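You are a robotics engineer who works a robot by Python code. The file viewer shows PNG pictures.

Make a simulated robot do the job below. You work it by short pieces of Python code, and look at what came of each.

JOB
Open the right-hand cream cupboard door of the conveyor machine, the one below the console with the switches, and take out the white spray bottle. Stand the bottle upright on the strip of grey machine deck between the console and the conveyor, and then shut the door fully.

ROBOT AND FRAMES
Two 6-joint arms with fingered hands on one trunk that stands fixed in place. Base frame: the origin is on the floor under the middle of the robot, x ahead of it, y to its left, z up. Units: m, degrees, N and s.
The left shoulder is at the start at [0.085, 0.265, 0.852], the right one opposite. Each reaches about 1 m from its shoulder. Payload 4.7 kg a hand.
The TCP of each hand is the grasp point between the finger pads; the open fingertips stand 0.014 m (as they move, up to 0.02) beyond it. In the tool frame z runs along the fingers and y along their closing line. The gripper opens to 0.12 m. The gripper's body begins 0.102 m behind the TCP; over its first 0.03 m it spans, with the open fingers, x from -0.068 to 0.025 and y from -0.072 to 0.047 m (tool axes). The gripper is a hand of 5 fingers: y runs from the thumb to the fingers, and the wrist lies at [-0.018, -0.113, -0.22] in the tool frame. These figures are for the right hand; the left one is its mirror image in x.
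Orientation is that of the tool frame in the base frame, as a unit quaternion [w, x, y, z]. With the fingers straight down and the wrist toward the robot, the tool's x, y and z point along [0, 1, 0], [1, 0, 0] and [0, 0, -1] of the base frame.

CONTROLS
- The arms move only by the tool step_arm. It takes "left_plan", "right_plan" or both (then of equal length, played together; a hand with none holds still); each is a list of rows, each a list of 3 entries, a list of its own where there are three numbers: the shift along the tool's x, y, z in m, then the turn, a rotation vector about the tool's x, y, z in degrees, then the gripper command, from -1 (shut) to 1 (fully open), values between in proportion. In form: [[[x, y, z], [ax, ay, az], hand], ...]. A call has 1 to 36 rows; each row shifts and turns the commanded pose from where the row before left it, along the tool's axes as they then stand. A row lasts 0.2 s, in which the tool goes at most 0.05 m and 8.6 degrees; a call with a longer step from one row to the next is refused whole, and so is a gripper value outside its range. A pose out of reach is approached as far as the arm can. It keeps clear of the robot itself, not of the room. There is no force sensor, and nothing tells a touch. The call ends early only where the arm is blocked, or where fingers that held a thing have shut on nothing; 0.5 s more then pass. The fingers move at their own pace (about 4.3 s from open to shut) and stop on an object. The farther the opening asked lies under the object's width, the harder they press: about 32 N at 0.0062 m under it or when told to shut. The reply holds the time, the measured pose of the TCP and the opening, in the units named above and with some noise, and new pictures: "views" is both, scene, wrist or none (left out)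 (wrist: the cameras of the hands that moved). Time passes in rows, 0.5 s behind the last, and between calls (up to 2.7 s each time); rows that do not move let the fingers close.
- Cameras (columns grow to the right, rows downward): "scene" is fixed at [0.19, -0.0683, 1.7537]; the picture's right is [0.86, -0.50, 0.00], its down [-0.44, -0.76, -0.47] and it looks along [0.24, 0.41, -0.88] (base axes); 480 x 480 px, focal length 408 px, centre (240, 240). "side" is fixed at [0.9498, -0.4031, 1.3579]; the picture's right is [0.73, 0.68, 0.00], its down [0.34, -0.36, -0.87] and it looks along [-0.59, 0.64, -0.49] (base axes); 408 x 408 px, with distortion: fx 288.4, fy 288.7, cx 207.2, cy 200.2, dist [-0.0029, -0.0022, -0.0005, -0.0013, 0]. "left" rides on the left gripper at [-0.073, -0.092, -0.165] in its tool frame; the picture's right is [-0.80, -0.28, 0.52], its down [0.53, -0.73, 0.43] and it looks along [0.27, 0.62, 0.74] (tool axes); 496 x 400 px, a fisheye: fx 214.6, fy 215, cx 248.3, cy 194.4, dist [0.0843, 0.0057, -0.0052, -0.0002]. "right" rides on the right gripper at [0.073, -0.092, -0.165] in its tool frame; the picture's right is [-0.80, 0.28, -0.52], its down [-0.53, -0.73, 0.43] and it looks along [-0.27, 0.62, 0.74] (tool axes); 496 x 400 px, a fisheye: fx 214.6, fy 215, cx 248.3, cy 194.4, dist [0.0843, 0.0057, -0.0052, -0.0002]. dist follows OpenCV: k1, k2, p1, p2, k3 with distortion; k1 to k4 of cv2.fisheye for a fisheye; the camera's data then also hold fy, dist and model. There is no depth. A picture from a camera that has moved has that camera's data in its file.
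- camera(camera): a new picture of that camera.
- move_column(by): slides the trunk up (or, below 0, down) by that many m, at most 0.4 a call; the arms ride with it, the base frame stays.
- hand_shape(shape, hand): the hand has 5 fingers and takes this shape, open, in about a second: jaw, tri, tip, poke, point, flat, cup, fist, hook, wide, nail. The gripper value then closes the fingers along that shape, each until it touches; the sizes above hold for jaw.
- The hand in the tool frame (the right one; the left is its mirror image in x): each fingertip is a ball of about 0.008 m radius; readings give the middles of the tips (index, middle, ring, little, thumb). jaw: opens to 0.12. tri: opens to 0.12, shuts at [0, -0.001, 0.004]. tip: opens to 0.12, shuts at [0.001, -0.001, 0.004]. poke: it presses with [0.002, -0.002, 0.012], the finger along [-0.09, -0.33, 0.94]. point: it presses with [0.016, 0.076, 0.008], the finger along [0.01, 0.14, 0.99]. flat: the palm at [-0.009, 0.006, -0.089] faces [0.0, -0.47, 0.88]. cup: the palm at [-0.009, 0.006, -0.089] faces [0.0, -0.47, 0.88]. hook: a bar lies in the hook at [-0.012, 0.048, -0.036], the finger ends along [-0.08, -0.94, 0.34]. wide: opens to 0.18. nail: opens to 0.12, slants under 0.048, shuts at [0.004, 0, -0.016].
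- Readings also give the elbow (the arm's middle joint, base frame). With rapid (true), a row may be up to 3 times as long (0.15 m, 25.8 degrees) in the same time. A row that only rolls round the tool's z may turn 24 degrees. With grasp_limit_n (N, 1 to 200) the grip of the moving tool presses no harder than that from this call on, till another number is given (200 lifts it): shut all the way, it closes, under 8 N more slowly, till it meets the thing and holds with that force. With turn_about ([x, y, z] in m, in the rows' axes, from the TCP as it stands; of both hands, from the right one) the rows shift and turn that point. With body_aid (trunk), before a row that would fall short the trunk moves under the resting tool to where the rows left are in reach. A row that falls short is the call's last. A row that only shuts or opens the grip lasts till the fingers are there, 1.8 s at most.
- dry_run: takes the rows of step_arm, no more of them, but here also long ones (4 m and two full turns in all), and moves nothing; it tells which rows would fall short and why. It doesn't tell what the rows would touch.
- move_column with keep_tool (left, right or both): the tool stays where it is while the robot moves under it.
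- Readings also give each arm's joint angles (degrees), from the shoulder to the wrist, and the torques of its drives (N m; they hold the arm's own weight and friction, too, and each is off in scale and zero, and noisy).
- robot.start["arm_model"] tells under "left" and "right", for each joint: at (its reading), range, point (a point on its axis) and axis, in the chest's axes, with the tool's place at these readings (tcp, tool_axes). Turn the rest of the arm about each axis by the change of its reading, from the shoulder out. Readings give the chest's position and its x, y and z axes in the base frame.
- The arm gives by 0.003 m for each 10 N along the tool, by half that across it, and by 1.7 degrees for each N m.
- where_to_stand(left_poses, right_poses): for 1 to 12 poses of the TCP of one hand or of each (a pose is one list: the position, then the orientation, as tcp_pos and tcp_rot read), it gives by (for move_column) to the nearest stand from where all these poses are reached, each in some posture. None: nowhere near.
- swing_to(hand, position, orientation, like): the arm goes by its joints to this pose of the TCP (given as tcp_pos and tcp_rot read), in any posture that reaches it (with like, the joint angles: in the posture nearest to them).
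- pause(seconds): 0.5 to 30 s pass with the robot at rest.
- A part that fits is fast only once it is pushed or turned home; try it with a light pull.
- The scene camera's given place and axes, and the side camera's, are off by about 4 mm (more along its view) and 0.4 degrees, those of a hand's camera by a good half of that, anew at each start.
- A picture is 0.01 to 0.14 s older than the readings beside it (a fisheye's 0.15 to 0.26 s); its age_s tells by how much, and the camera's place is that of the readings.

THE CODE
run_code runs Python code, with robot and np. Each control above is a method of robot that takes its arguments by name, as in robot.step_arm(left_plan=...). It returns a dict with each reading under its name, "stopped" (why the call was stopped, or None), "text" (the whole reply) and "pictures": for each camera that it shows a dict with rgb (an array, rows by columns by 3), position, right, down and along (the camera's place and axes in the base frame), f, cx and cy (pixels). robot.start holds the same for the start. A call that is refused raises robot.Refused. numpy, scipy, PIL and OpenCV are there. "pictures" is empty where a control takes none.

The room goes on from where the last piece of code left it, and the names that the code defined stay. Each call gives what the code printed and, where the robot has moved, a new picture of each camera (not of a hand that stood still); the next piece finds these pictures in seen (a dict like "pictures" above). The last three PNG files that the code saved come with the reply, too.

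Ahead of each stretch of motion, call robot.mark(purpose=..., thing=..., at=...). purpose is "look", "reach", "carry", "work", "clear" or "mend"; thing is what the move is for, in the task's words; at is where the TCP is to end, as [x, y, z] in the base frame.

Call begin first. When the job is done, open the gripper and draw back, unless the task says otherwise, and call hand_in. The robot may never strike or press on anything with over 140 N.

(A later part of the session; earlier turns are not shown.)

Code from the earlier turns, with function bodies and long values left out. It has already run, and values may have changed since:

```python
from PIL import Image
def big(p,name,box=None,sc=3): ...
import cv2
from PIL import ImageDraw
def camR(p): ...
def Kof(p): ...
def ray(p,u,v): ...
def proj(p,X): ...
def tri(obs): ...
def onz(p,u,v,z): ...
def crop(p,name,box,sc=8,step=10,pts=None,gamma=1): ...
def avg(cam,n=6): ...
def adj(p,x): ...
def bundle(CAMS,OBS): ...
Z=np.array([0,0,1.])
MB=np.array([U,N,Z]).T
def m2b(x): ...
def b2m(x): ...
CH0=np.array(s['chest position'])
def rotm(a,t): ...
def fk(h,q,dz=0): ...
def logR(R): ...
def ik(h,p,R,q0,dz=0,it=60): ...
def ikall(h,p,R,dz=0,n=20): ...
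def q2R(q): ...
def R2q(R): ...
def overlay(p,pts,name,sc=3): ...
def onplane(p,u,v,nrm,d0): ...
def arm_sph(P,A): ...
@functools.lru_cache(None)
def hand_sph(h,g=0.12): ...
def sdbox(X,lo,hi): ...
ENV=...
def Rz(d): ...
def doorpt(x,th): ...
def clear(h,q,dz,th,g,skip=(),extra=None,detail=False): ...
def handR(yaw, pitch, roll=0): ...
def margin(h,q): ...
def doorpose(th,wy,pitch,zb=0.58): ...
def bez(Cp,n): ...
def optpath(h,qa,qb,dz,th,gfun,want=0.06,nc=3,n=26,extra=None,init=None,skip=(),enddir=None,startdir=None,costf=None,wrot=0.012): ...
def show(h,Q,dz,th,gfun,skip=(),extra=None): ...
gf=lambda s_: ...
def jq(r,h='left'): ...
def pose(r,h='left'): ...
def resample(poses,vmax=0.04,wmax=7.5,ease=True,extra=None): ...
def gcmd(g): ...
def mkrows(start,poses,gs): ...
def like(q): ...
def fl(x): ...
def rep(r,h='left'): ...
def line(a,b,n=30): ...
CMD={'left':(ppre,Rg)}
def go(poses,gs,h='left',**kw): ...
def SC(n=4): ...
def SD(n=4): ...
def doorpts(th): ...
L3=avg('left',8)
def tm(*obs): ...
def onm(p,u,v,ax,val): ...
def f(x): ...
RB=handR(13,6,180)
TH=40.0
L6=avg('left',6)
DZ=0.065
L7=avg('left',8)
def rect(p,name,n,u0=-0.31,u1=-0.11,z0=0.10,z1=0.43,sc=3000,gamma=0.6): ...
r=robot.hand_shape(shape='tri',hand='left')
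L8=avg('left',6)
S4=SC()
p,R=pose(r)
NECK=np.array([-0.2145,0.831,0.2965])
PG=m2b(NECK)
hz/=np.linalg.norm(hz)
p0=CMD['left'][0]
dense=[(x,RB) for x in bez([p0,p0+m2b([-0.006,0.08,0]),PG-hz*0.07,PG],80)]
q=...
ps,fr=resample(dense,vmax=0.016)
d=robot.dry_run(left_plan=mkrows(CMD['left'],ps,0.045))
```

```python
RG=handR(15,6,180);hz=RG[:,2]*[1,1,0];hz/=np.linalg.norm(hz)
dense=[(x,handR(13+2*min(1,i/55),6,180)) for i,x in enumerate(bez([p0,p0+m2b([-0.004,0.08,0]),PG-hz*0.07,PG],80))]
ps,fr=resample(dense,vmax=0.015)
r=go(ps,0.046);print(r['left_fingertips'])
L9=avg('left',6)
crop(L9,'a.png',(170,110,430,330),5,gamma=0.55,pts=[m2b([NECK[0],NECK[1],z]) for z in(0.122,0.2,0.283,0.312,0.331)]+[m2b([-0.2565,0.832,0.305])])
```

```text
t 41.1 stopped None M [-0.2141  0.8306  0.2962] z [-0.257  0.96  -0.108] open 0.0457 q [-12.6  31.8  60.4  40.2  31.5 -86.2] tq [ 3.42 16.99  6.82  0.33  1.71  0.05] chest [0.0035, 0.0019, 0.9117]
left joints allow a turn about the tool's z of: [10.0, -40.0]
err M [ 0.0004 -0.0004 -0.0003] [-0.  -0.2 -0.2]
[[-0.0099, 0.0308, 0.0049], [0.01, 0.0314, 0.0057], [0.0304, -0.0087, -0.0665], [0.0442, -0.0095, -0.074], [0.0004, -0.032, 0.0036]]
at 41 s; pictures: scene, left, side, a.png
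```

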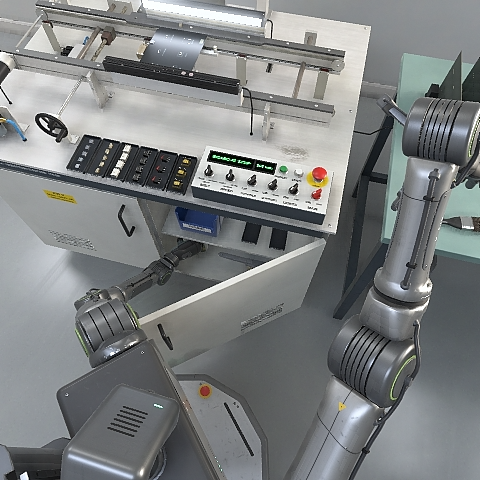

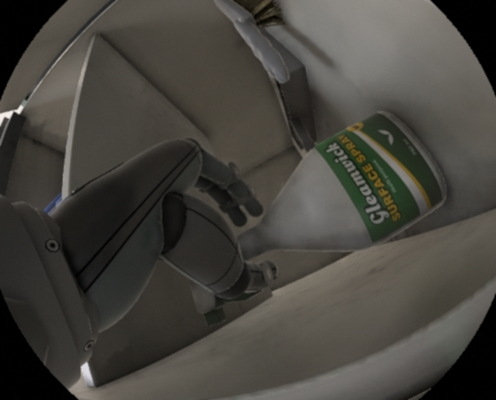

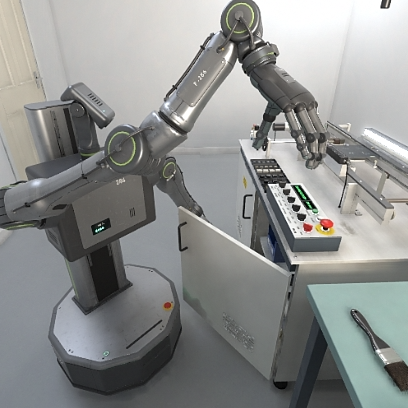

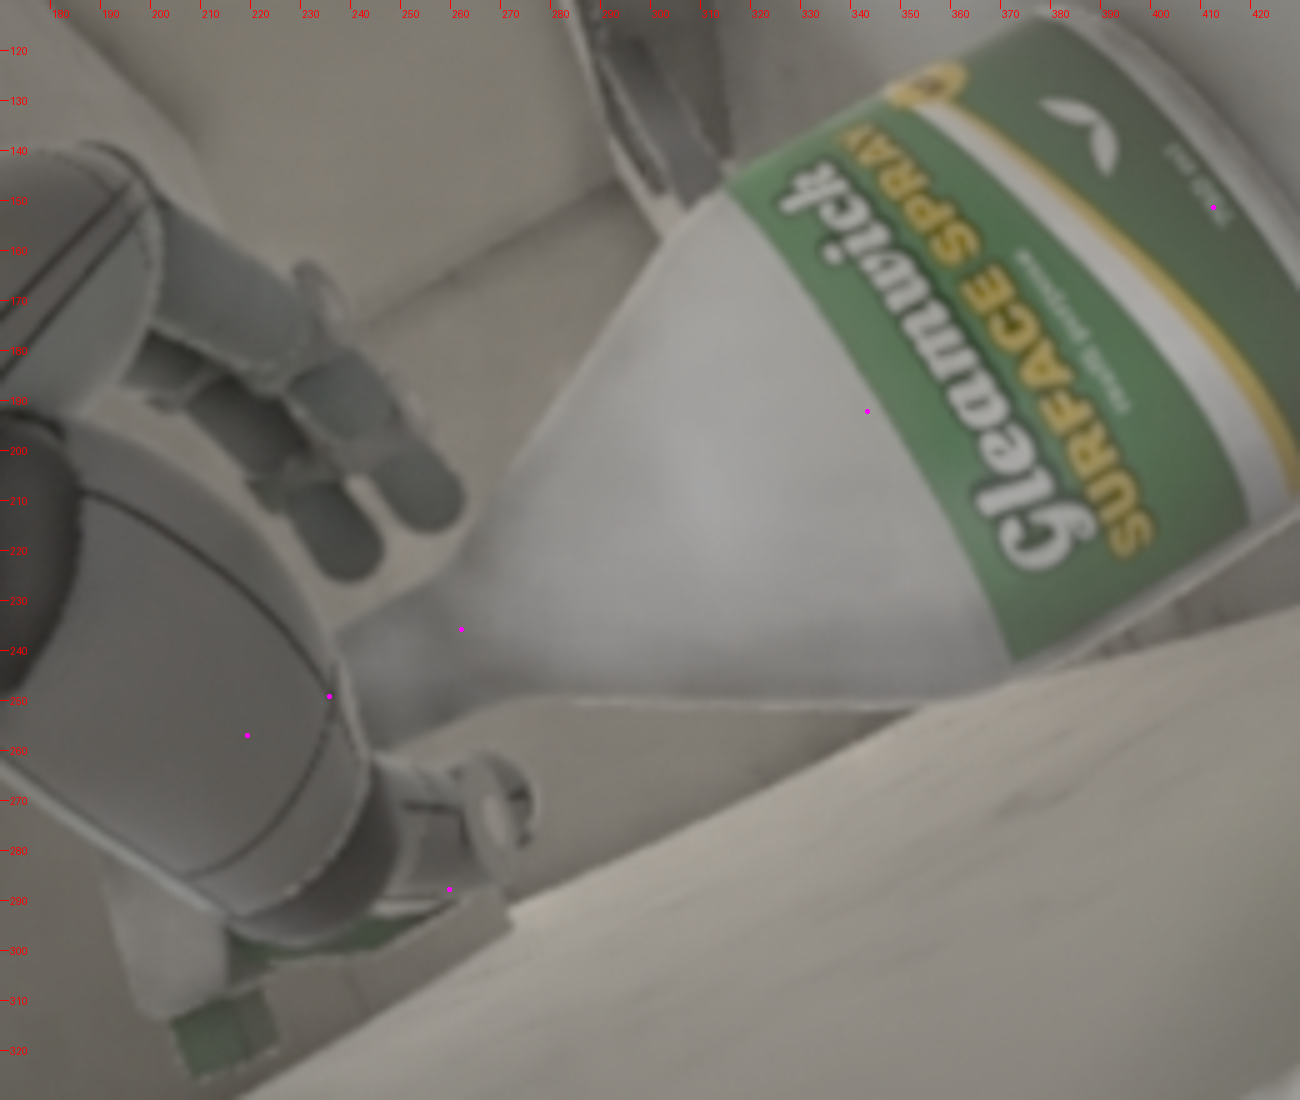

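```python
tq0=np.array(r['left_joint torques'])
r=go([CMD['left']],0);print(r['left_fingertips'])
L10=avg('left',6);PGm,RGm=pose(r)
crop(L10,'a.png',(170,100,460,330),4.5,gamma=0.55,pts=[m2b([NECK[0],NECK[1],z]) for z in(0.122,0.2,0.283,0.312,0.331)]+[m2b([-0.2565,0.832,0.305])])
```

```text
t 43.1 stopped None M [-0.2145  0.8309  0.2966] z [-0.257  0.96  -0.109] open 0.0189 q [-12.6  31.8  60.4  40.3  31.4 -86.2] tq [ 3.08 15.46  6.23  0.21  1.5   0.08] chest [0.0034, 0.0018, 0.9118]
left joints allow a turn about the tool's z of: [10.0, -40.0]
err M [ 0.     -0.0001  0.0001] [-0.  -0.3 -0.3]
[[-0.0109, 0.0192, 0.0051], [0.0096, 0.0171, 0.0038], [0.0302, -0.0081, -0.0732], [0.0431, -0.0081, -0.0803], [-0.0001, -0.0225, 0.0025]]
at 43 s; pictures: scene, left, side, a.png
```

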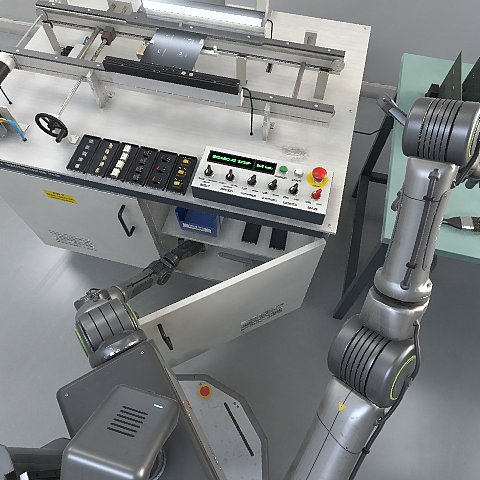

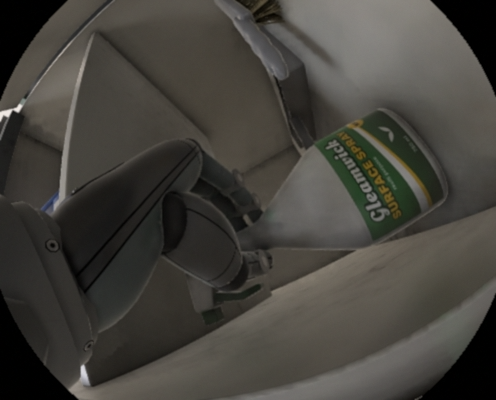

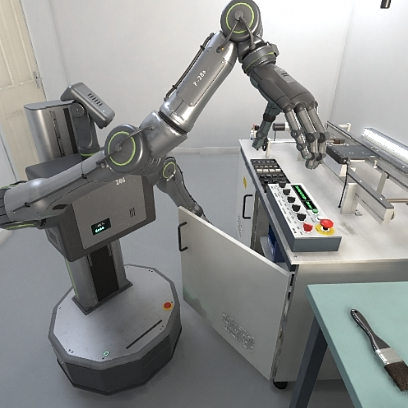

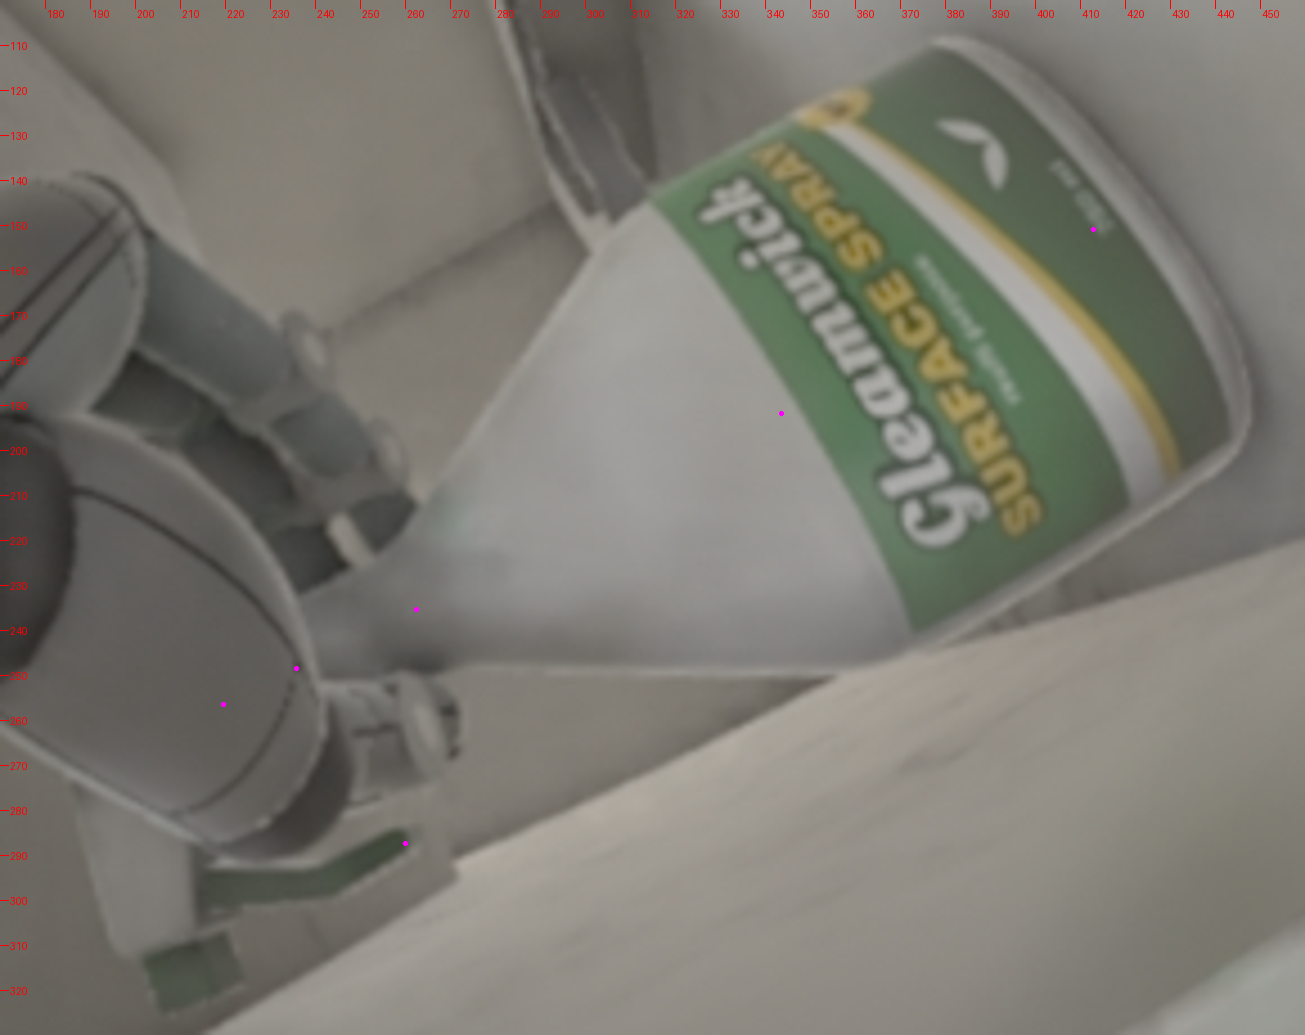

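```python
PLACE=np.array([0.14,0.895,0.771+0.1745])
robot.mark(purpose='carry',thing='white spray bottle',at=fl(m2b(PLACE)))
ps=[(PG+Z*z-hz*b,RG) for z,b in((0.003,0),(0.008,0.001),(0.012,0.004),(0.014,0.010))]
r=go(ps,0);print(r['left_fingertips'])
L11=avg('left',6)
def inhand(pts,r):
    p,R=pose(r);return [p+R@RGm.T@(m2b(x)-PGm) for x in pts]
BP=[[NECK[0],NECK[1],z] for z in(0.122,0.2,0.283,0.312,0.331)]+[[-0.2565,0.832,0.305]]
crop(L11,'a.png',(170,100,460,330),4.5,gamma=0.55,pts=inhand(BP,r))
```

```text
t 44.5 stopped None M [-0.2108  0.8222  0.3076] z [-0.258  0.96  -0.107] open 0.0188 q [-15.1  32.   66.2  45.3  29.3 -91.6] tq [ 4.35 18.82  9.96 -0.22  3.52 -0.3 ] chest [0.0023, 0.0036, 0.9111]
left joints allow a turn about the tool's z of: [10.0, -60.0]
err M [ 0.0011  0.0008 -0.0029] [ 0.1 -0.1 -0.1]
[[-0.0109, 0.0192, 0.0051], [0.0092, 0.0166, 0.0036], [0.0297, -0.005, -0.079], [0.0442, -0.0059, -0.0839], [-0.0016, -0.022, 0.003]]
at 45 s; pictures: scene, left, side, a.png
```

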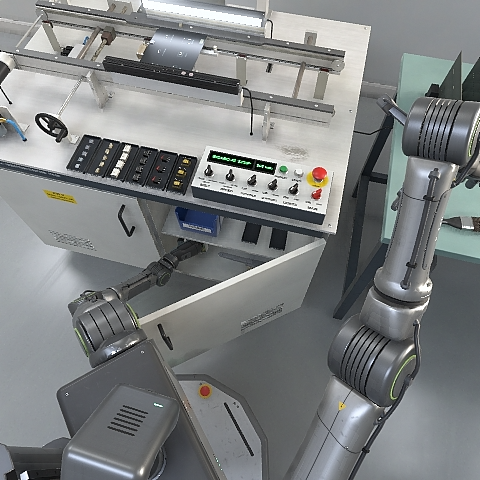

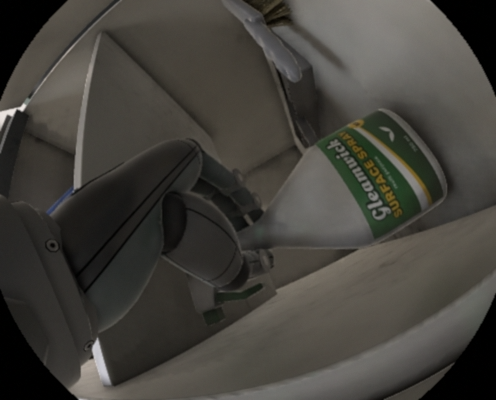

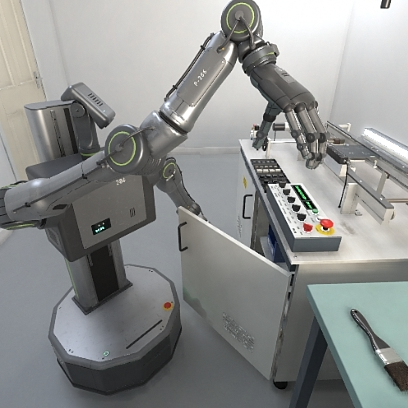

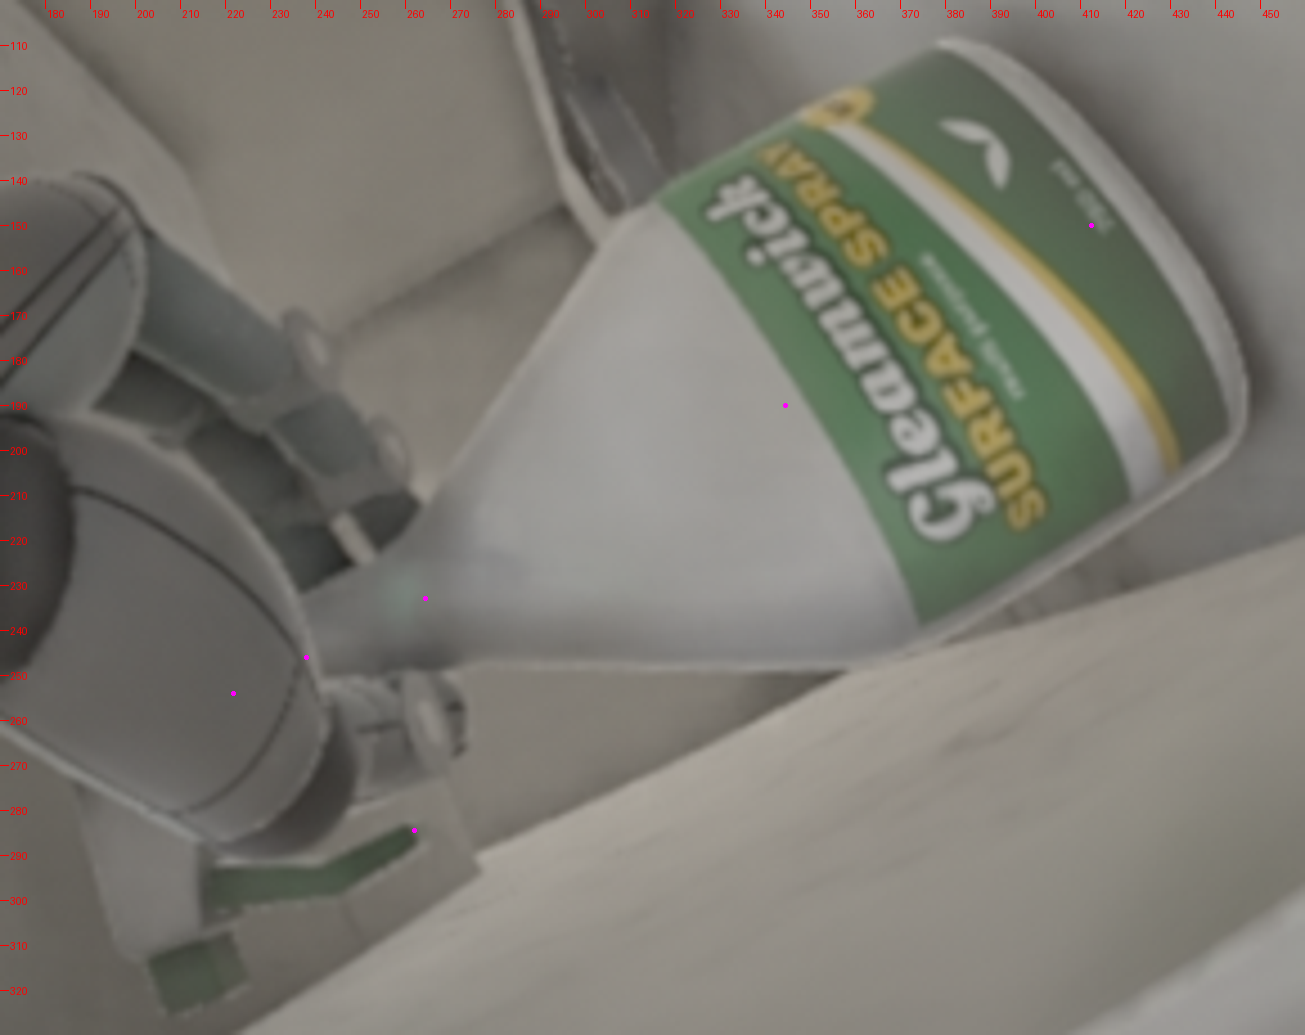

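```python
bs=[]
for z in(0.146,0.175,0.205):
    for du,rr in((-0.028,0.025),(0,0.029),(0.028,0.025)): bs.append(([du,0,z],rr))
for a in np.radians(np.arange(0,360,45)): bs.append(([0.044*np.cos(a),0.021*np.sin(a),0.13],0.008))
bs+=[([-0.015,0,0.235],0.025),([0.015,0,0.235],0.025),([0,0,0.26],0.025),([0,0,0.3],0.015)]
for du in(-0.045,-0.02,0,0.025): bs.append(([du,0,0.357],0.016))
EX=(np.array([RGm.T@(m2b([NECK[0]+c[0],NECK[1]+c[1],c[2]])-PGm) for c,_ in bs]),np.array([x for _,x in bs]))
for u,n in((0.15,0.897),(-0.05,0.88)):
 for dz in(0.2,0.27,0.35,0.45):
  for yaw in(0,-15,-25,-35):
    for q in ikall('left',m2b([u,n,0.9455]),handR(yaw,6,180),dz,14):
        if abs(q[3])>125: continue
        c=clear('left',q,dz,TH,0.046,detail=True);cb=clear('left',q,dz,TH,0.046,('top',),EX)
        print(u,dz,yaw,q.round(),min((round(float(v),3),k) for k,v in c.items()),cb)
```

```text
0.15 0.2 0 [ 24.  47. 114.  12. -55. -50.] (0.012, 'console') (0.012, 'console')
0.15 0.2 -15 [ 19.  57. 110.  35. -37. -59.] (0.014, 'knobs') (0.014, 'knobs')
0.15 0.2 -25 [ 18.  62. 105.  62. -28. -81.] (0.018, 'knobs') (0.018, 'knobs')
0.15 0.2 -25 [  18.   62.  105. -118.   28.   99.] (0.018, 'knobs') (0.018, 'knobs')
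0.15 0.2 -35 [ 18.  64.  98. -83.  29.  66.] (0.038, 'knobs') (0.021, 'console')
0.15 0.2 -35 [  18.   64.   98.   97.  -29. -114.] (0.038, 'knobs') (0.021, 'console')
0.15 0.27 0 [ 19.  42. 111.   6. -47. -51.] (0.014, 'knobs') (0.014, 'knobs')
0.15 0.27 -15 [ 15.  51. 107.  33. -32. -65.] (0.014, 'knobs') (0.014, 'knobs')
0.15 0.27 -25 [ 14.  55. 102.  65. -25. -92.] (0.018, 'knobs') (0.018, 'knobs')
0.15 0.27 -25 [  14.   55.  102. -115.   25.   88.] (0.018, 'knobs') (0.018, 'knobs')
0.15 0.27 -35 [  15.   58.   95.  101.  -28. -126.] (0.038, 'knobs') (0.021, 'console')
0.15 0.27 -35 [ 15.  58.  95. -79.  28.  54.] (0.038, 'knobs') (0.021, 'console')
0.15 0.35 0 [ 14.  35. 105.   1. -37. -52.] (0.014, 'knobs') (0.014, 'knobs')
0.15 0.35 -15 [ 11.  44. 101.  35. -24. -76.] (0.014, 'knobs') (0.014, 'knobs')
0.15 0.35 -25 [  11.   48.   96.   75.  -21. -111.] (0.018, 'knobs') (0.018, 'knobs')
0.15 0.35 -25 [  11.   48.   96. -105.   21.   69.] (0.018, 'knobs') (0.018, 'knobs')
0.15 0.35 -35 [  12.   51.   89.  109.  -29. -142.] (0.038, 'knobs') (0.021, 'console')
0.15 0.35 -35 [ 12.  51.  89. -71.  29.  38.] (0.038, 'knobs') (0.021, 'console')
0.15 0.45 0 [ 11.  29.  94.  -6. -23. -52.] (0.014, 'knobs') (0.014, 'knobs')
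0.15 0.45 -15 [   9.   36.   91.   53.  -14. -103.] (0.014, 'knobs') (0.014, 'knobs')
0.15 0.45 -25 [   9.   40.   85.  100.  -20. -146.] (0.018, 'knobs') (0.018, 'knobs')
0.15 0.45 -25 [  9.  40.  85. -80.  20.  34.] (0.018, 'knobs') (0.018, 'knobs')
0.15 0.45 -35 [  11.   43.   78.  120.  -33. -165.] (0.038, 'knobs') (0.021, 'console')
0.15 0.45 -35 [ 11.  43.  78. -60.  33.  15.] (0.038, 'knobs') (0.021, 'console')
-0.05 0.2 0 [-23. 102. 121. -27. -39.  39.] (0.034, 'bar') (0.018, 'console')
-0.05 0.2 0 [-37. 118. 120. -38. -50.  64.] (0.034, 'bar') (0.018, 'console')
-0.05 0.27 0 [-15.  79. 119. -18. -32.  10.] (0.034, 'bar') (0.018, 'console')
-0.05 0.27 -15 [-22.  88. 110. -71. -16.  67.] (0.028, 'bar') (0.012, 'console')
-0.05 0.27 -15 [ -22.   88.  110.  109.   16. -113.] (0.028, 'bar') (0.012, 'console')
-0.05 0.27 -15 [-64. 132. 108. -66. -68.  96.] (0.028, 'bar') (0.012, 'console')
-0.05 0.27 -25 [-23.  89. 103.  52.  19. -56.] (0.023, 'bar') (0.008, 'console')
-0.05 0.27 -35 [-19.  86.  95.  18.  30. -24.] (0.018, 'bar') (0.005, 'console')
-0.05 0.35 0 [-13.  64. 113. -20. -25.  -3.] (0.034, 'bar') (0.018, 'console')
-0.05 0.35 -15 [-16.  71. 105. -90.  -6.  72.] (0.028, 'bar') (0.012, 'console')
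-0.05 0.35 -15 [ -16.   71.  105.   90.    6. -108.] (0.028, 'bar') (0.012, 'console')
-0.05 0.35 -25 [-16.  73.  98.  10.  16. -27.] (0.023, 'bar') (0.008, 'console')
-0.05 0.35 -35 [-13.  73.  89.  -5.  32. -13.] (0.018, 'bar') (0.004, 'console')
-0.05 0.45 0 [-11.  50. 102. -32. -14.  -4.] (0.034, 'bar') (0.018, 'console')
-0.05 0.45 -15 [-13.  56.  95.  -1.   9. -31.] (0.028, 'bar') (0.012, 'console')
-0.05 0.45 -25 [-11.  58.  87. -15.  24. -16.] (0.023, 'bar') (0.008, 'console')
-0.05 0.45 -35 [ -8.  59.  78. -20.  40. -12.] (0.018, 'bar') (0.004, 'console')
at 45 s; pictures: none, as the robot has not moved
```

```python
DZ2=0.32
PLACE=np.array([0.145,0.898,0.9455]);RP=handR(-36,6,180)
POUT=m2b([-0.165,0.595,0.335]);ROUT=handR(2,6,180)
p0=CMD['left'][0]
xs=bez([p0,p0-hz*0.10+Z*0.003,p0-hz*0.19-Z*0.002,POUT],80)
dense=[(x,handR(15-13*np.clip((i-25)/54,0,1),6,180)) for i,x in enumerate(xs)]
q=jq(r)
for x,Rx in dense[::8]+dense[-1:]:
    q,ok=ik('left',x,Rx,q,DZ);c=clear('left',q,DZ,TH,0.024,extra=EX,detail=True);print(b2m(x).round(3),q.round(),ok,{k:round(float(c[k]),3) for k in('door','divider','shelf','leftcab','floor')})
DOUT=dense;qo=q
print([clear('left',qo,dz,TH,0.024,extra=EX) for dz in np.linspace(DZ,DZ2,7)])
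qe,ok=ik('left',m2b(PLACE)+Z*0.085,RP,[12,51,89,-71,29,38],DZ2);print(qe,ok)
upv=RG.T@Z
def cf(s_,q,F): return np.r_[(F[1]@upv)[:2]*15,0.05*max(0,23-q[4]),0.05*max(0,q[1]-78),0.1*max(0,q[2]-138)]
Cp,c=optpath('left',qo,qe,DZ2,TH,lambda s_:0.024,want=0.055,nc=4,extra=EX,costf=cf,enddir=-Z,init=[[-38,30,115,20,25,-60],[-35,65,135,-30,25,0],[0,75,125,-80,25,70],[25,68,95,-85,33,65]])
print(c);show('left',bez(Cp,26),DZ2,TH,lambda s_:0.024,extra=EX)
```

```text
[-0.212  0.821  0.31 ] [-15.  32.  65.  44.  29. -91.] True {'door': 0.043, 'divider': 0.011, 'shelf': 0.018, 'leftcab': 0.027, 'floor': 0.009}
[-0.204  0.792  0.311] [-18.  30.  70.  48.  29. -96.] True {'door': 0.051, 'divider': 0.019, 'shelf': 0.019, 'leftcab': 0.035, 'floor': 0.01}
[-0.197  0.764  0.312] [ -20.   28.   75.   49.   29. -100.] True {'door': 0.059, 'divider': 0.027, 'shelf': 0.019, 'leftcab': 0.043, 'floor': 0.01}
[-0.19   0.737  0.312] [ -23.   26.   78.   50.   28. -104.] True {'door': 0.066, 'divider': 0.034, 'shelf': 0.018, 'leftcab': 0.05, 'floor': 0.011}
[-0.183  0.711  0.313] [ -25.   24.   81.   47.   28. -102.] True {'door': 0.073, 'divider': 0.04, 'shelf': 0.018, 'leftcab': 0.056, 'floor': 0.011}
[-0.178  0.687  0.314] [-27.  23.  83.  42.  28. -99.] True {'door': 0.08, 'divider': 0.046, 'shelf': 0.027, 'leftcab': 0.062, 'floor': 0.013}
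[-0.173  0.664  0.316] [-30.  22.  85.  37.  28. -96.] True {'door': 0.086, 'divider': 0.056, 'shelf': 0.043, 'leftcab': 0.067, 'floor': 0.021}
[-0.169  0.643  0.319] [-32.  21.  87.  32.  28. -93.] True {'door': 0.075, 'divider': 0.069, 'shelf': 0.059, 'leftcab': 0.075, 'floor': 0.035}
[-0.166  0.624  0.323] [-34.  20.  89.  28.  28. -90.] True {'door': 0.066, 'divider': 0.081, 'shelf': 0.074, 'leftcab': 0.085, 'floor': 0.052}
[-0.165  0.607  0.329] [-36.  20.  91.  23.  28. -86.] True {'door': 0.062, 'divider': 0.093, 'shelf': 0.087, 'leftcab': 0.094, 'floor': 0.069}
[-0.165  0.595  0.335] [-37.  20.  92.  20.  28. -83.] True {'door': 0.063, 'divider': 0.102, 'shelf': 0.098, 'leftcab': 0.1, 'floor': 0.083}
[(0.063, 'door'), (0.063, 'door'), (0.063, 'door'), (0.063, 'door'), (0.063, 'door'), (0.063, 'door'), (0.063, 'door')]
[ 15.8104  61.8676  95.8681 -76.1311  28.6439  55.8803] True
0.3538102520771415
[-37.  20.  92.  20.  28. -83.] [-0.165  0.595  0.59 ] z [-0.03  0.99 -0.1 ] (0.063, 'door')
[-45.  27. 103.  17.  27. -76.] [-0.176  0.576  0.655] z [ 0.09  0.99 -0.1 ] (0.061, 'top')
[-49.  34. 112.  15.  25. -72.] [-0.169  0.566  0.711] z [ 0.22  0.97 -0.1 ] (0.065, 'top')
[-51.  42. 117.  15.  25. -68.] [-0.151  0.563  0.755] z [ 0.34  0.93 -0.1 ] (0.07, 'top')
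[-52.  50. 122.  15.  24. -64.] [-0.125  0.563  0.792] z [ 0.46  0.88 -0.11] (0.061, 'top')
[-50.  57. 125.  15.  24. -61.] [-0.095  0.563  0.824] z [ 0.57  0.81 -0.11] (0.057, 'top')
[-48.  63. 127.  14.  24. -56.] [-0.064  0.564  0.852] z [ 0.66  0.74 -0.11] (0.055, 'top')
[-45.  68. 129.  12.  24. -51.] [-0.034  0.564  0.878] z [ 0.74  0.67 -0.1 ] (0.053, 'top')
[-41.  73. 130.   9.  23. -44.] [-0.006  0.562  0.902] z [ 0.79  0.6  -0.1 ] (0.049, 'door')
[-37.  76. 131.   5.  23. -37.] [0.02  0.561 0.925] z [ 0.84  0.53 -0.1 ] (0.055, 'top')
[-32.  78. 132.   0.  23. -28.] [0.044 0.559 0.947] z [ 0.87  0.48 -0.1 ] (0.057, 'top')
[-27.  79. 133.  -5.  23. -18.] [0.065 0.559 0.968] z [ 0.9   0.43 -0.1 ] (0.063, 'top')
[-22.  79. 133. -12.  23.  -8.] [0.083 0.562 0.988] z [ 0.91  0.4  -0.1 ] (0.067, 'console')
[-17.  79. 132. -18.  23.   2.] [0.101 0.568 1.007] z [ 0.92  0.38 -0.11] (0.062, 'console')
[-12.  79. 131. -25.  23.  12.] [0.117 0.579 1.025] z [ 0.92  0.37 -0.11] (0.059, 'console')
[ -6.  78. 130. -31.  24.  21.] [0.131 0.595 1.043] z [ 0.92  0.38 -0.1 ] (0.058, 'console')
[ -1.  77. 127. -37.  25.  30.] [0.145 0.617 1.061] z [ 0.91  0.4  -0.1 ] (0.055, 'knobs')
[  3.  76. 124. -43.  27.  38.] [0.156 0.645 1.079] z [ 0.9   0.43 -0.1 ] (0.054, 'knobs')
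[  8.  76. 120. -48.  28.  44.] [0.164 0.678 1.097] z [ 0.88  0.47 -0.1 ] (0.067, 'knobs')
[ 12.  75. 116. -52.  30.  49.] [0.169 0.715 1.114] z [ 0.85  0.51 -0.1 ] (0.08, 'knobs')
[ 15.  74. 111. -55.  32.  53.] [0.17  0.755 1.128] z [ 0.82  0.56 -0.1 ] (0.089, 'estop')
[ 18.  73. 106. -58.  33.  55.] [0.166 0.796 1.137] z [ 0.78  0.62 -0.1 ] (0.097, 'estop')
[ 20.  72. 102. -61.  34.  56.] [0.159 0.835 1.136] z [ 0.74  0.67 -0.1 ] (0.097, 'estop')
[ 20.  70.  98. -65.  34.  56.] [0.152 0.869 1.12 ] z [ 0.69  0.72 -0.11] (0.067, 'rail')
[ 19.  67.  96. -69.  32.  56.] [0.146 0.892 1.086] z [ 0.64  0.76 -0.11] (0.032, 'rail')
[ 16.  62.  96. -76.  29.  56.] [0.145 0.898 1.03 ] z [ 0.58  0.8  -0.1 ] (0.022, 'rail')
at 45 s; pictures: none, as the robot has not moved
```

```python
ps,fr=resample(DOUT,vmax=0.02,wmax=3);print(len(ps))
d=robot.dry_run(left_plan=mkrows(CMD['left'],ps,0));assert d['text'].startswith('every row')
r=go(ps,0);print(r['left_fingertips'])
L12=avg('left',6)
crop(L12,'a.png',(170,100,460,330),4,gamma=0.7,pts=inhand(BP,r))
```

```text
14
t 48.0 stopped None M [-0.1642  0.5934  0.3343] z [-0.034  0.994 -0.103] open 0.0188 q [-37.5  19.9  92.7  19.8  28.4 -83.8] tq [-4.4   9.86 11.94  0.08  3.6  -0.29] chest [0.0013, 0.0029, 0.911]
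left joints allow a turn about the tool's z of: [20.0, -320.0]
err M [ 0.0008 -0.0016 -0.0007] [-0.   0.1  0.2]
[[-0.0109, 0.0192, 0.0051], [0.0092, 0.0166, 0.0036], [0.0297, -0.005, -0.079], [0.0442, -0.0059, -0.0839], [-0.0004, -0.0221, 0.0031]]
at 48 s; pictures: scene, left, side, a.png
```

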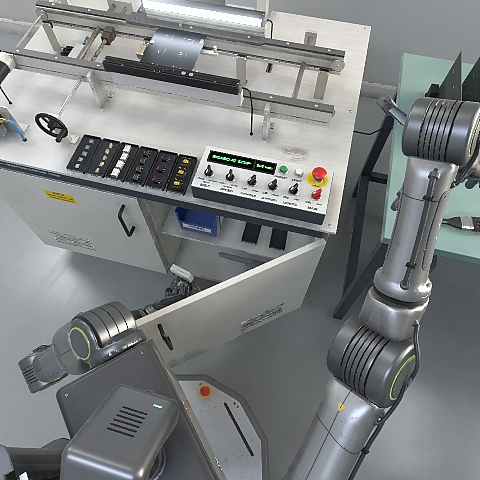

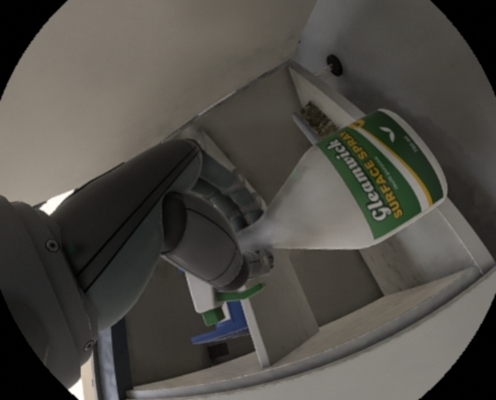

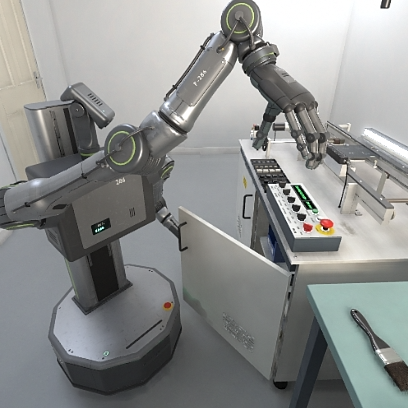

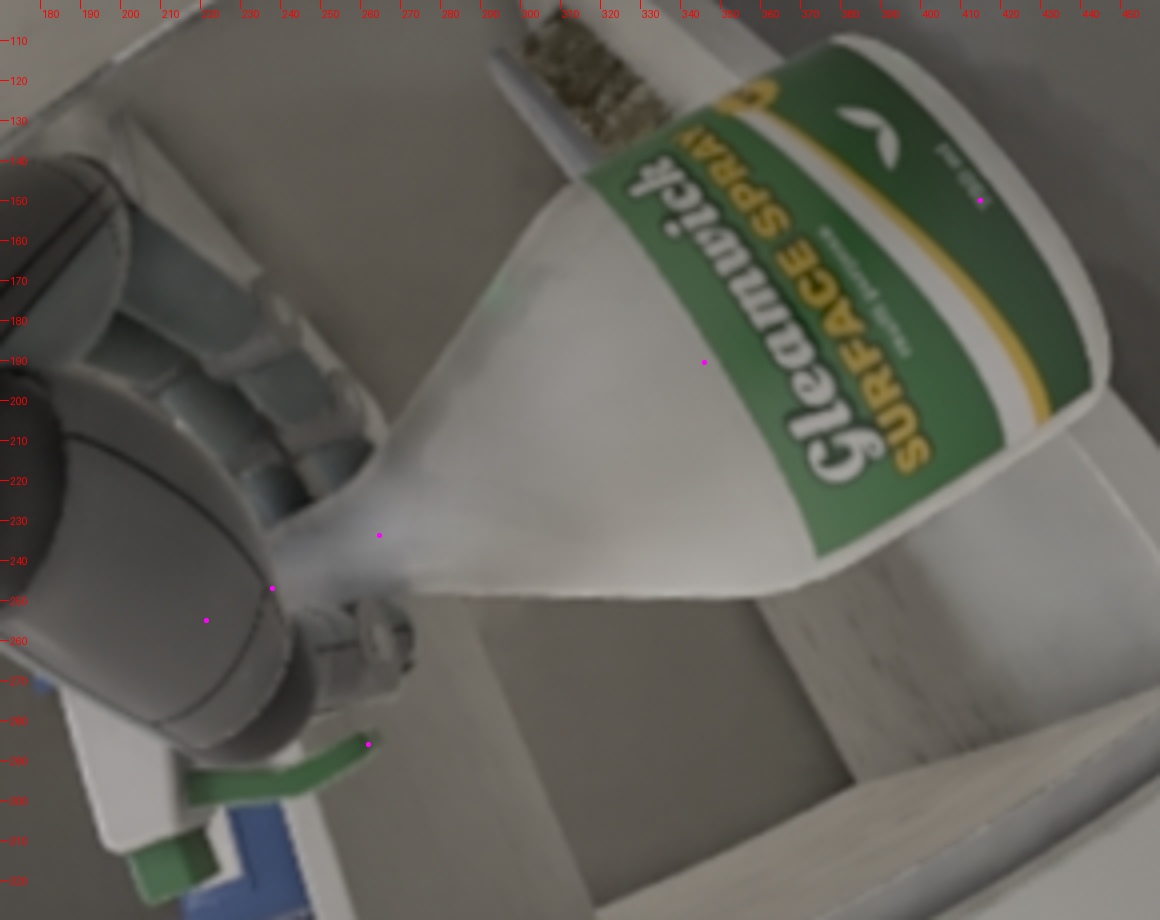

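```python
def sv(q,dz=0):
    t,R,P,A=fk('left',q,dz);J=np.vstack([np.cross(A,t-P).T,0.3*A.T]);return np.linalg.svd(J)[1][-1]
def cf(s_,q,F): return np.r_[(F[1]@upv)[:2]*15,0.05*max(0,23-q[4]),0.05*max(0,q[1]-70),0.1*max(0,q[2]-136)]
CPS={}
for dz in(0.38,0.44):
    qe,ok=ik('left',m2b(PLACE)+Z*0.085,RP,[12,51,89,-71,29,38],dz)
    CPS[dz],c=optpath('left',qo,qe,dz,TH,lambda s_:0.024,want=0.055,nc=4,extra=EX,costf=cf,enddir=-Z,init=Cp[1:-1])
    print(dz,c,min(sv(q) for q in bez(CPS[dz],30)));show('left',bez(CPS[dz],14),dz,TH,lambda s_:0.024,extra=EX)
print(min(sv(q) for q in bez(Cp,30)))
for dz in(0.32,0.38,0.44):
  for rad in(0.36,0.44):
    for pitch in(35,50):
      for y40,y0 in((0,0),(-15,-15),(15,0)):
        q=None;res=[]
        for th in np.linspace(0,41,9):
            R=handR(y0+(y40-y0)*th/40,pitch,180);x=m2b(doorpt([0.29-rad,0.662,0.64],th))
            q,ok=ik('left',x,R,[-25,45,80,-40,30,10] if q is None else q,dz)
            c=clear('left',q,dz,th,0.012,('door',));res.append((ok,c,q))
        print(dz,rad,pitch,y40,y0,all(a[0] for a in res),min(a[1] for a in res),res[0][2].round(),res[-1][2].round(),round(min(abs(a[2][4]) for a in res)))
```

```text
0.38 0.25574105011883524 0.04131853414060442
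[-37.  20.  92.  20.  28. -83.] [-0.165  0.595  0.65 ] z [-0.03  0.99 -0.1 ] (0.047, 'top')
[-45.  29. 105.   8.  26. -68.] [-0.159  0.572  0.729] z [ 0.19  0.98 -0.1 ] (0.063, 'top')
[-47.  40. 114.  -2.  25. -53.] [-0.119  0.567  0.796] z [ 0.42  0.9  -0.1 ] (0.058, 'top')
[-44.  49. 121. -11.  24. -39.] [-0.066  0.565  0.853] z [ 0.61  0.79 -0.1 ] (0.055, 'top')
[-39.  57. 126. -18.  23. -24.] [-0.013  0.562  0.903] z [ 0.74  0.66 -0.1 ] (0.053, 'door')
[-32.  63. 129. -26.  23. -10.] [0.033 0.562 0.95 ] z [ 0.82  0.56 -0.1 ] (0.056, 'top')
[-24.  67. 131. -33.  23.   4.] [0.073 0.569 0.992] z [ 0.87  0.48 -0.1 ] (0.061, 'console')
[-15.  69. 130. -40.  24.  18.] [0.105 0.588 1.03 ] z [ 0.89  0.45 -0.1 ] (0.055, 'console')
[ -7.  70. 127. -46.  25.  30.] [0.132 0.622 1.065] z [ 0.88  0.46 -0.1 ] (0.054, 'knobs')
[  1.  70. 121. -52.  27.  40.] [0.152 0.673 1.097] z [ 0.86  0.5  -0.1 ] (0.067, 'knobs')
[  8.  70. 114. -57.  29.  47.] [0.161 0.739 1.122] z [ 0.81  0.57 -0.1 ] (0.085, 'estop')
[ 13.  68. 105. -62.  31.  51.] [0.158 0.811 1.131] z [ 0.74  0.66 -0.1 ] (0.091, 'estop')
[ 15.  64.  97. -67.  31.  50.] [0.148 0.873 1.107] z [ 0.66  0.74 -0.11] (0.057, 'rail')
[ 13.  57.  93. -72.  29.  45.] [0.145 0.898 1.031] z [ 0.58  0.8  -0.1 ] (0.022, 'rail')
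0.44 0.21813379133469935 0.04594617528039605
[-37.  20.  92.  20.  28. -83.] [-0.165  0.595  0.71 ] z [-0.03  0.99 -0.1 ] (0.047, 'top')
[-43.  27. 103.   4.  27. -65.] [-0.151  0.572  0.775] z [ 0.2   0.98 -0.1 ] (0.06, 'top')
[-45.  37. 112.  -8.  26. -49.] [-0.11   0.566  0.838] z [ 0.42  0.9  -0.1 ] (0.058, 'top')
[-43.  46. 119. -17.  24. -34.] [-0.062  0.564  0.895] z [ 0.59  0.8  -0.1 ] (0.056, 'top')
[-38.  53. 124. -24.  23. -21.] [-0.015  0.564  0.945] z [ 0.72  0.69 -0.1 ] (0.057, 'top')
[-32.  59. 127. -30.  23.  -9.] [0.026 0.569 0.988] z [ 0.79  0.6  -0.1 ] (0.061, 'console')
[-25.  63. 128. -35.  23.   2.] [0.06  0.584 1.024] z [ 0.83  0.54 -0.1 ] (0.056, 'console')
[-18.  66. 126. -39.  24.  13.] [0.089 0.611 1.056] z [ 0.85  0.52 -0.1 ] (0.057, 'knobs')
[-10.  67. 122. -44.  25.  23.] [0.113 0.651 1.084] z [ 0.85  0.52 -0.1 ] (0.057, 'knobs')
[ -3.  67. 117. -49.  27.  31.] [0.131 0.703 1.11 ] z [ 0.82  0.56 -0.1 ] (0.075, 'knobs')
[  4.  66. 110. -55.  29.  38.] [0.142 0.764 1.128] z [ 0.78  0.62 -0.1 ] (0.088, 'estop')
[  9.  63. 102. -60.  31.  42.] [0.145 0.825 1.131] z [ 0.72  0.69 -0.1 ] (0.092, 'estop')
[ 13.  59.  94. -65.  32.  41.] [0.144 0.876 1.105] z [ 0.65  0.75 -0.11] (0.053, 'rail')
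[ 12.  51.  88. -67.  30.  33.] [0.145 0.898 1.031] z [ 0.58  0.8  -0.1 ] (0.022, 'rail')
0.03053514911754067
0.32 0.36 35 0 0 False (-0.084, 'column') [ -28.   33.  115. -164.   23.  132.] [ -45.  -16.  128. -149.   29.   69.] 23
0.32 0.36 35 -15 -15 True (-0.006, 'top') [ -29.   40.  110. -116.   17.   84.] [ -43.   -3.  128. -135.   35.   63.] 17
0.32 0.36 35 15 0 False (-0.122, 'column') [ -28.   33.  115. -164.   23.  132.] [ -46.  -23.  126. -164.   22.   79.] 22
0.32 0.36 50 0 0 True (-0.027, 'column') [ -25.   41.  116. -148.   34.  134.] [ -39.   -9.  134. -161.   49.   98.] 34
0.32 0.36 50 -15 -15 True (-0.009, 'top') [ -25.   47.  111. -117.   30.  102.] [ -37.    3.  134. -147.   52.   91.] 30
0.32 0.36 50 15 0 False (-0.112, 'column') [ -25.   41.  116. -148.   34.  134.] [ -40.  -21.  134. -164.   44.  105.] 34
0.32 0.44 35 0 0 False (-0.05, 'column') [ -36.   42.  112. -164.   11.  146.] [ -57.  -15.  129. -126.   25.   49.] 11
0.32 0.44 35 -15 -15 True (-0.006, 'top') [-36.  48. 105. -64.  11.  38.] [ -54.   -2.  128. -117.   31.   45.] 10
0.32 0.44 35 15 0 False (-0.095, 'column') [ -36.   42.  112. -164.   11.  146.] [ -58.  -23.  128. -133.   19.   50.] 11
0.32 0.44 50 0 0 True (-0.039, 'column') [ -34.   50.  113. -142.   21.  134.] [ -52.   -8.  136. -150.   41.   87.] 21
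0.32 0.44 50 -15 -15 True (-0.009, 'top') [-33.  55. 107. -92.  20.  81.] [ -49.    4.  135. -138.   45.   81.] 20
0.32 0.44 50 15 0 False (-0.083, 'column') [ -34.   50.  113. -142.   21.  134.] [ -54.  -21.  135. -162.   37.   93.] 21
0.38 0.36 35 0 0 True (-0.061, 'column') [ -26.   28.  104. -157.   15.  118.] [ -43.  -13.  117. -141.   21.   62.] 15
0.38 0.36 35 -15 -15 True (-0.006, 'top') [-26.  34.  99. -95.  17.  56.] [ -41.   -3.  117. -124.   29.   50.] 17
0.38 0.36 35 15 0 False (-0.128, 'column') [ -26.   28.  104. -157.   15.  118.] [ -43.  -23.  115. -164.   12.   89.] 12
0.38 0.36 50 0 0 True (-0.019, 'column') [ -23.   35.  106. -143.   29.  121.] [ -38.   -8.  124. -158.   39.   94.] 29
0.38 0.36 50 -15 -15 True (-0.009, 'top') [ -23.   40.  101. -110.   30.   86.] [ -37.    2.  123. -142.   44.   82.] 30
0.38 0.36 50 15 0 False (-0.088, 'column') [ -23.   35.  106. -143.   29.  121.] [ -39.  -17.  124. -164.   35.  108.] 29
0.38 0.44 35 0 0 True (-0.054, 'column') [ -32.   35.  101. -139.    6.  106.] [ -53.  -12.  117. -112.   19.   34.] 6
0.38 0.44 35 -15 -15 True (-0.006, 'top') [-32.  41.  95. -55.  17.  21.] [ -51.   -2.  117. -104.   27.   31.] 15
0.38 0.44 35 15 0 False (-0.099, 'column') [ -32.   35.  101. -139.    6.  106.] [ -54.  -23.  117. -120.   10.   40.] 6
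0.38 0.44 50 0 0 True (-0.03, 'column') [ -30.   42.  104. -128.   19.  113.] [ -50.   -7.  125. -145.   33.   81.] 19
0.38 0.44 50 -15 -15 True (-0.009, 'top') [-29.  47.  98. -86.  25.  66.] [ -48.    3.  124. -132.   39.   71.] 23
0.38 0.44 50 15 0 False (-0.08, 'column') [ -30.   42.  104. -128.   19.  113.] [ -51.  -17.  125. -161.   27.   95.] 19
0.44 0.36 35 0 0 True (-0.039, 'column') [ -23.   24.   93. -132.    8.   88.] [ -39.  -10.  105. -122.   13.   45.] 8
0.44 0.36 35 -15 -15 True (-0.006, 'top') [-23.  30.  88. -74.  19.  30.] [ -38.   -2.  105. -109.   24.   33.] 18
0.44 0.36 35 15 0 False (-0.097, 'column') [ -23.   24.   93. -132.    8.   88.] [ -39.  -19.  105. -164.    5.  113.] 5
0.44 0.36 50 0 0 True (-0.016, 'top') [ -21.   30.   96. -134.   24.  106.] [ -36.   -6.  112. -153.   30.   89.] 24
0.44 0.36 50 -15 -15 True (-0.01, 'top') [ -20.   34.   91. -101.   29.   70.] [ -35.    2.  112. -136.   37.   73.] 29
0.44 0.36 50 15 0 False (-0.064, 'column') [ -21.   30.   96. -134.   24.  106.] [ -37.  -14.  112. -164.   25.  112.] 24
0.44 0.44 35 0 0 True (-0.046, 'column') [-28.  30.  90. -59.   6.  22.] [-48. -10. 106. -86.  15.   9.] 5
0.44 0.44 35 -15 -15 True (-0.006, 'top') [-27.  36.  83. -47.  23.   7.] [-47.  -1. 105. -89.  25.  13.] 19
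0.44 0.44 35 15 0 True (-0.094, 'column') [-28.  30.  90. -59.   6.  22.] [-48. -18. 105. -51.   5. -27.] 2
0.44 0.44 50 0 0 True (-0.016, 'column') [ -27.   36.   93. -112.   17.   89.] [ -46.   -6.  114. -137.   26.   73.] 17
0.44 0.44 50 -15 -15 True (-0.009, 'top') [-25.  40.  87. -78.  28.  51.] [ -45.    2.  113. -124.   34.   60.] 25
0.44 0.44 50 15 0 True (-0.075, 'column') [ -27.   36.   93. -112.   17.   89.] [ -47.  -14.  113. -160.   19.   96.] 17
at 48 s; pictures: none, as the robot has not moved
```

```python
print([clear('left',jq(r),dz,TH,0.024,extra=EX) for dz in np.linspace(DZ,0.44,8)])
r=robot.move_column(by=0.375);rep(r)
DZ=0.44;CMD['left']=(CMD['left'][0]+Z*0.375,CMD['left'][1])
print('err',b2m(pose(r)[0]-CMD['left'][0]))
```

```text
[(0.062, 'door'), (0.062, 'door'), (0.062, 'door'), (0.062, 'door'), (0.062, 'door'), (0.057, 'top'), (0.049, 'top'), (0.049, 'top')]
t 49.3 stopped the arm was blocked (arm near the robot's body); the commanded pose is now the measured one M [-0.1634  0.5949  0.3601] z [-0.033  0.994 -0.103] open 0.0188 q [-37.6  19.9  93.2  20.   28.2 -84. ] tq [-5.56  9.34 11.94  0.14  3.34 -0.29] chest [0.004, 0.0032, 0.9356]
stopped: the arm was blocked (arm near the robot's body); the commanded pose is now the measured one
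err [ 0.0016 -0.0001 -0.3499]
at 49 s; pictures: scene, right, left, side
```

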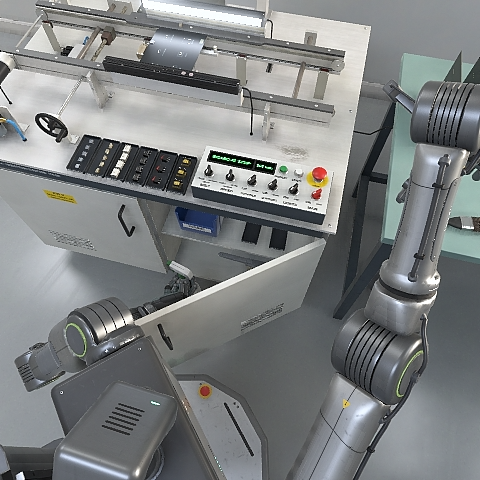

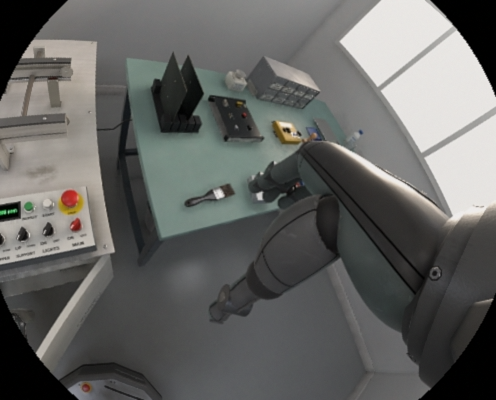

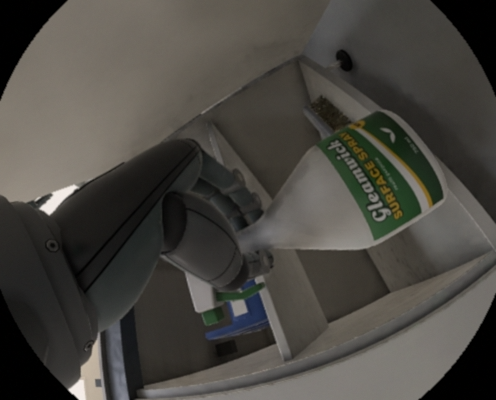

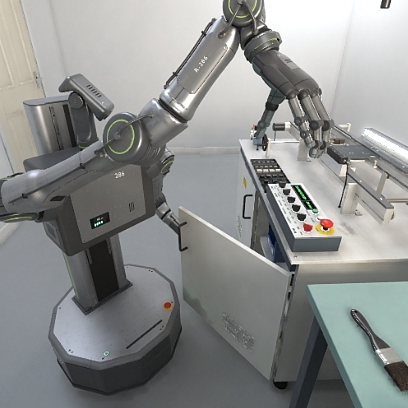

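```python
print(r['text'])
DZ=r['chest position'][2]-CH0[2];CMD['left']=pose(r)
for h in('left','right'):
    c=clear(h,jq(r,h),DZ,TH,0.024 if h=='left' else 0.12,extra=EX if h=='left' else None,detail=True);print(h,{k:round(float(v),3) for k,v in c.items() if v<0.25})
    t,R,P,A=fk(h,jq(r,h),DZ);print(P)
    Ca,ra=arm_sph(P,A);C,rr=hand_sph(h,0.12);C=C@R.T+t
    dd=np.linalg.norm(C[2:,None]-Ca[None,-7:],axis=2)-rr[2:,None]-ra[None,-7:];print('hand-forearm',dd.min())
crop(SD(),'a.png',(0,0,408,408),3,step=50);crop(SC(),'b.png',(0,200,280,480),4,step=50)
```

```text
t: 49.3
left_tcp_pos: [0.3051, 0.5362, 0.3601]
left_tcp_rot: [-0.267, 0.681, 0.295, 0.614]
left_opening: 0.0188
left_shape: tri
left_fingertips: [[-0.0109, 0.0192, 0.0051], [0.0092, 0.0166, 0.0036], [0.0297, -0.005, -0.079], [0.0442, -0.0059, -0.0839], [-0.0004, -0.0221, 0.0031]]
left_joint angles: [-37.6, 19.9, 0.0, 93.2, 20.0, 28.2, -84.0]
left_joint torques: [-5.56, 9.34, 0.55, 11.94, 0.14, 3.34, -0.29]
left_elbow: [-0.1771, 0.3918, 0.6054]
right_tcp_pos: [0.6856, 0.1229, 1.1815]
right_tcp_rot: [-0.002, 0.707, 0.707, -0.003]
right_opening: 0.1196
right_shape: jaw
right_fingertips: [[0.0076, 0.068, 0.0036], [-0.0128, 0.0677, 0.0055], [-0.0337, 0.0689, 0.0002], [-0.0514, 0.0668, -0.0221], [0.0002, -0.0682, 0.0035]]
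right_joint angles: [122.5, -0.2, 0.0, 33.0, 12.4, -113.0, 33.0]
right_joint torques: [25.96, 14.83, 1.7, 6.19, -0.83, 1.38, 0.36]
right_elbow: [0.4131, -0.0632, 1.1677]
trunk travel left (down, up): [-0.413, 0.527]
chest position: [0.004, 0.0032, 0.9356]
chest axes: [[1.0, 0.0, -0.0033], [0.0, 1.0, -0.0032], [0.0033, 0.0032, 1.0]]
stopped: the arm was blocked (arm near the robot's body); the commanded pose is now the measured one
left {'leftcab': 0.103, 'floor': 0.101, 'lhandle': 0.146, 'divider': 0.104, 'shelf': 0.099, 'bin': 0.119, 'door': 0.061, 'handle': 0.127, 'trunk': 0.084, 'column': 0.131, 'base': 0.162}
[[ 0.0705  0.1918  0.9359]
 [ 0.0569  0.2661  0.9404]
 [-0.1777  0.391   0.6048]
 [-0.1099  0.4175  0.5233]
 [ 0.073   0.4541  0.4035]
 [ 0.1269  0.4634  0.3991]]
hand-forearm 0.054150127833046076
right {'trunk': 0.057, 'column': 0.231}
[[ 0.0707 -0.1907  0.936 ]
 [ 0.0895 -0.2561  0.9687]
 [ 0.4156 -0.0613  1.1663]
 [ 0.4843 -0.0079  1.2324]
 [ 0.569   0.1035  1.4044]
 [ 0.602   0.1035  1.3604]]
hand-forearm 0.03261026606870066
at 49 s; pictures: a.png, b.png
```

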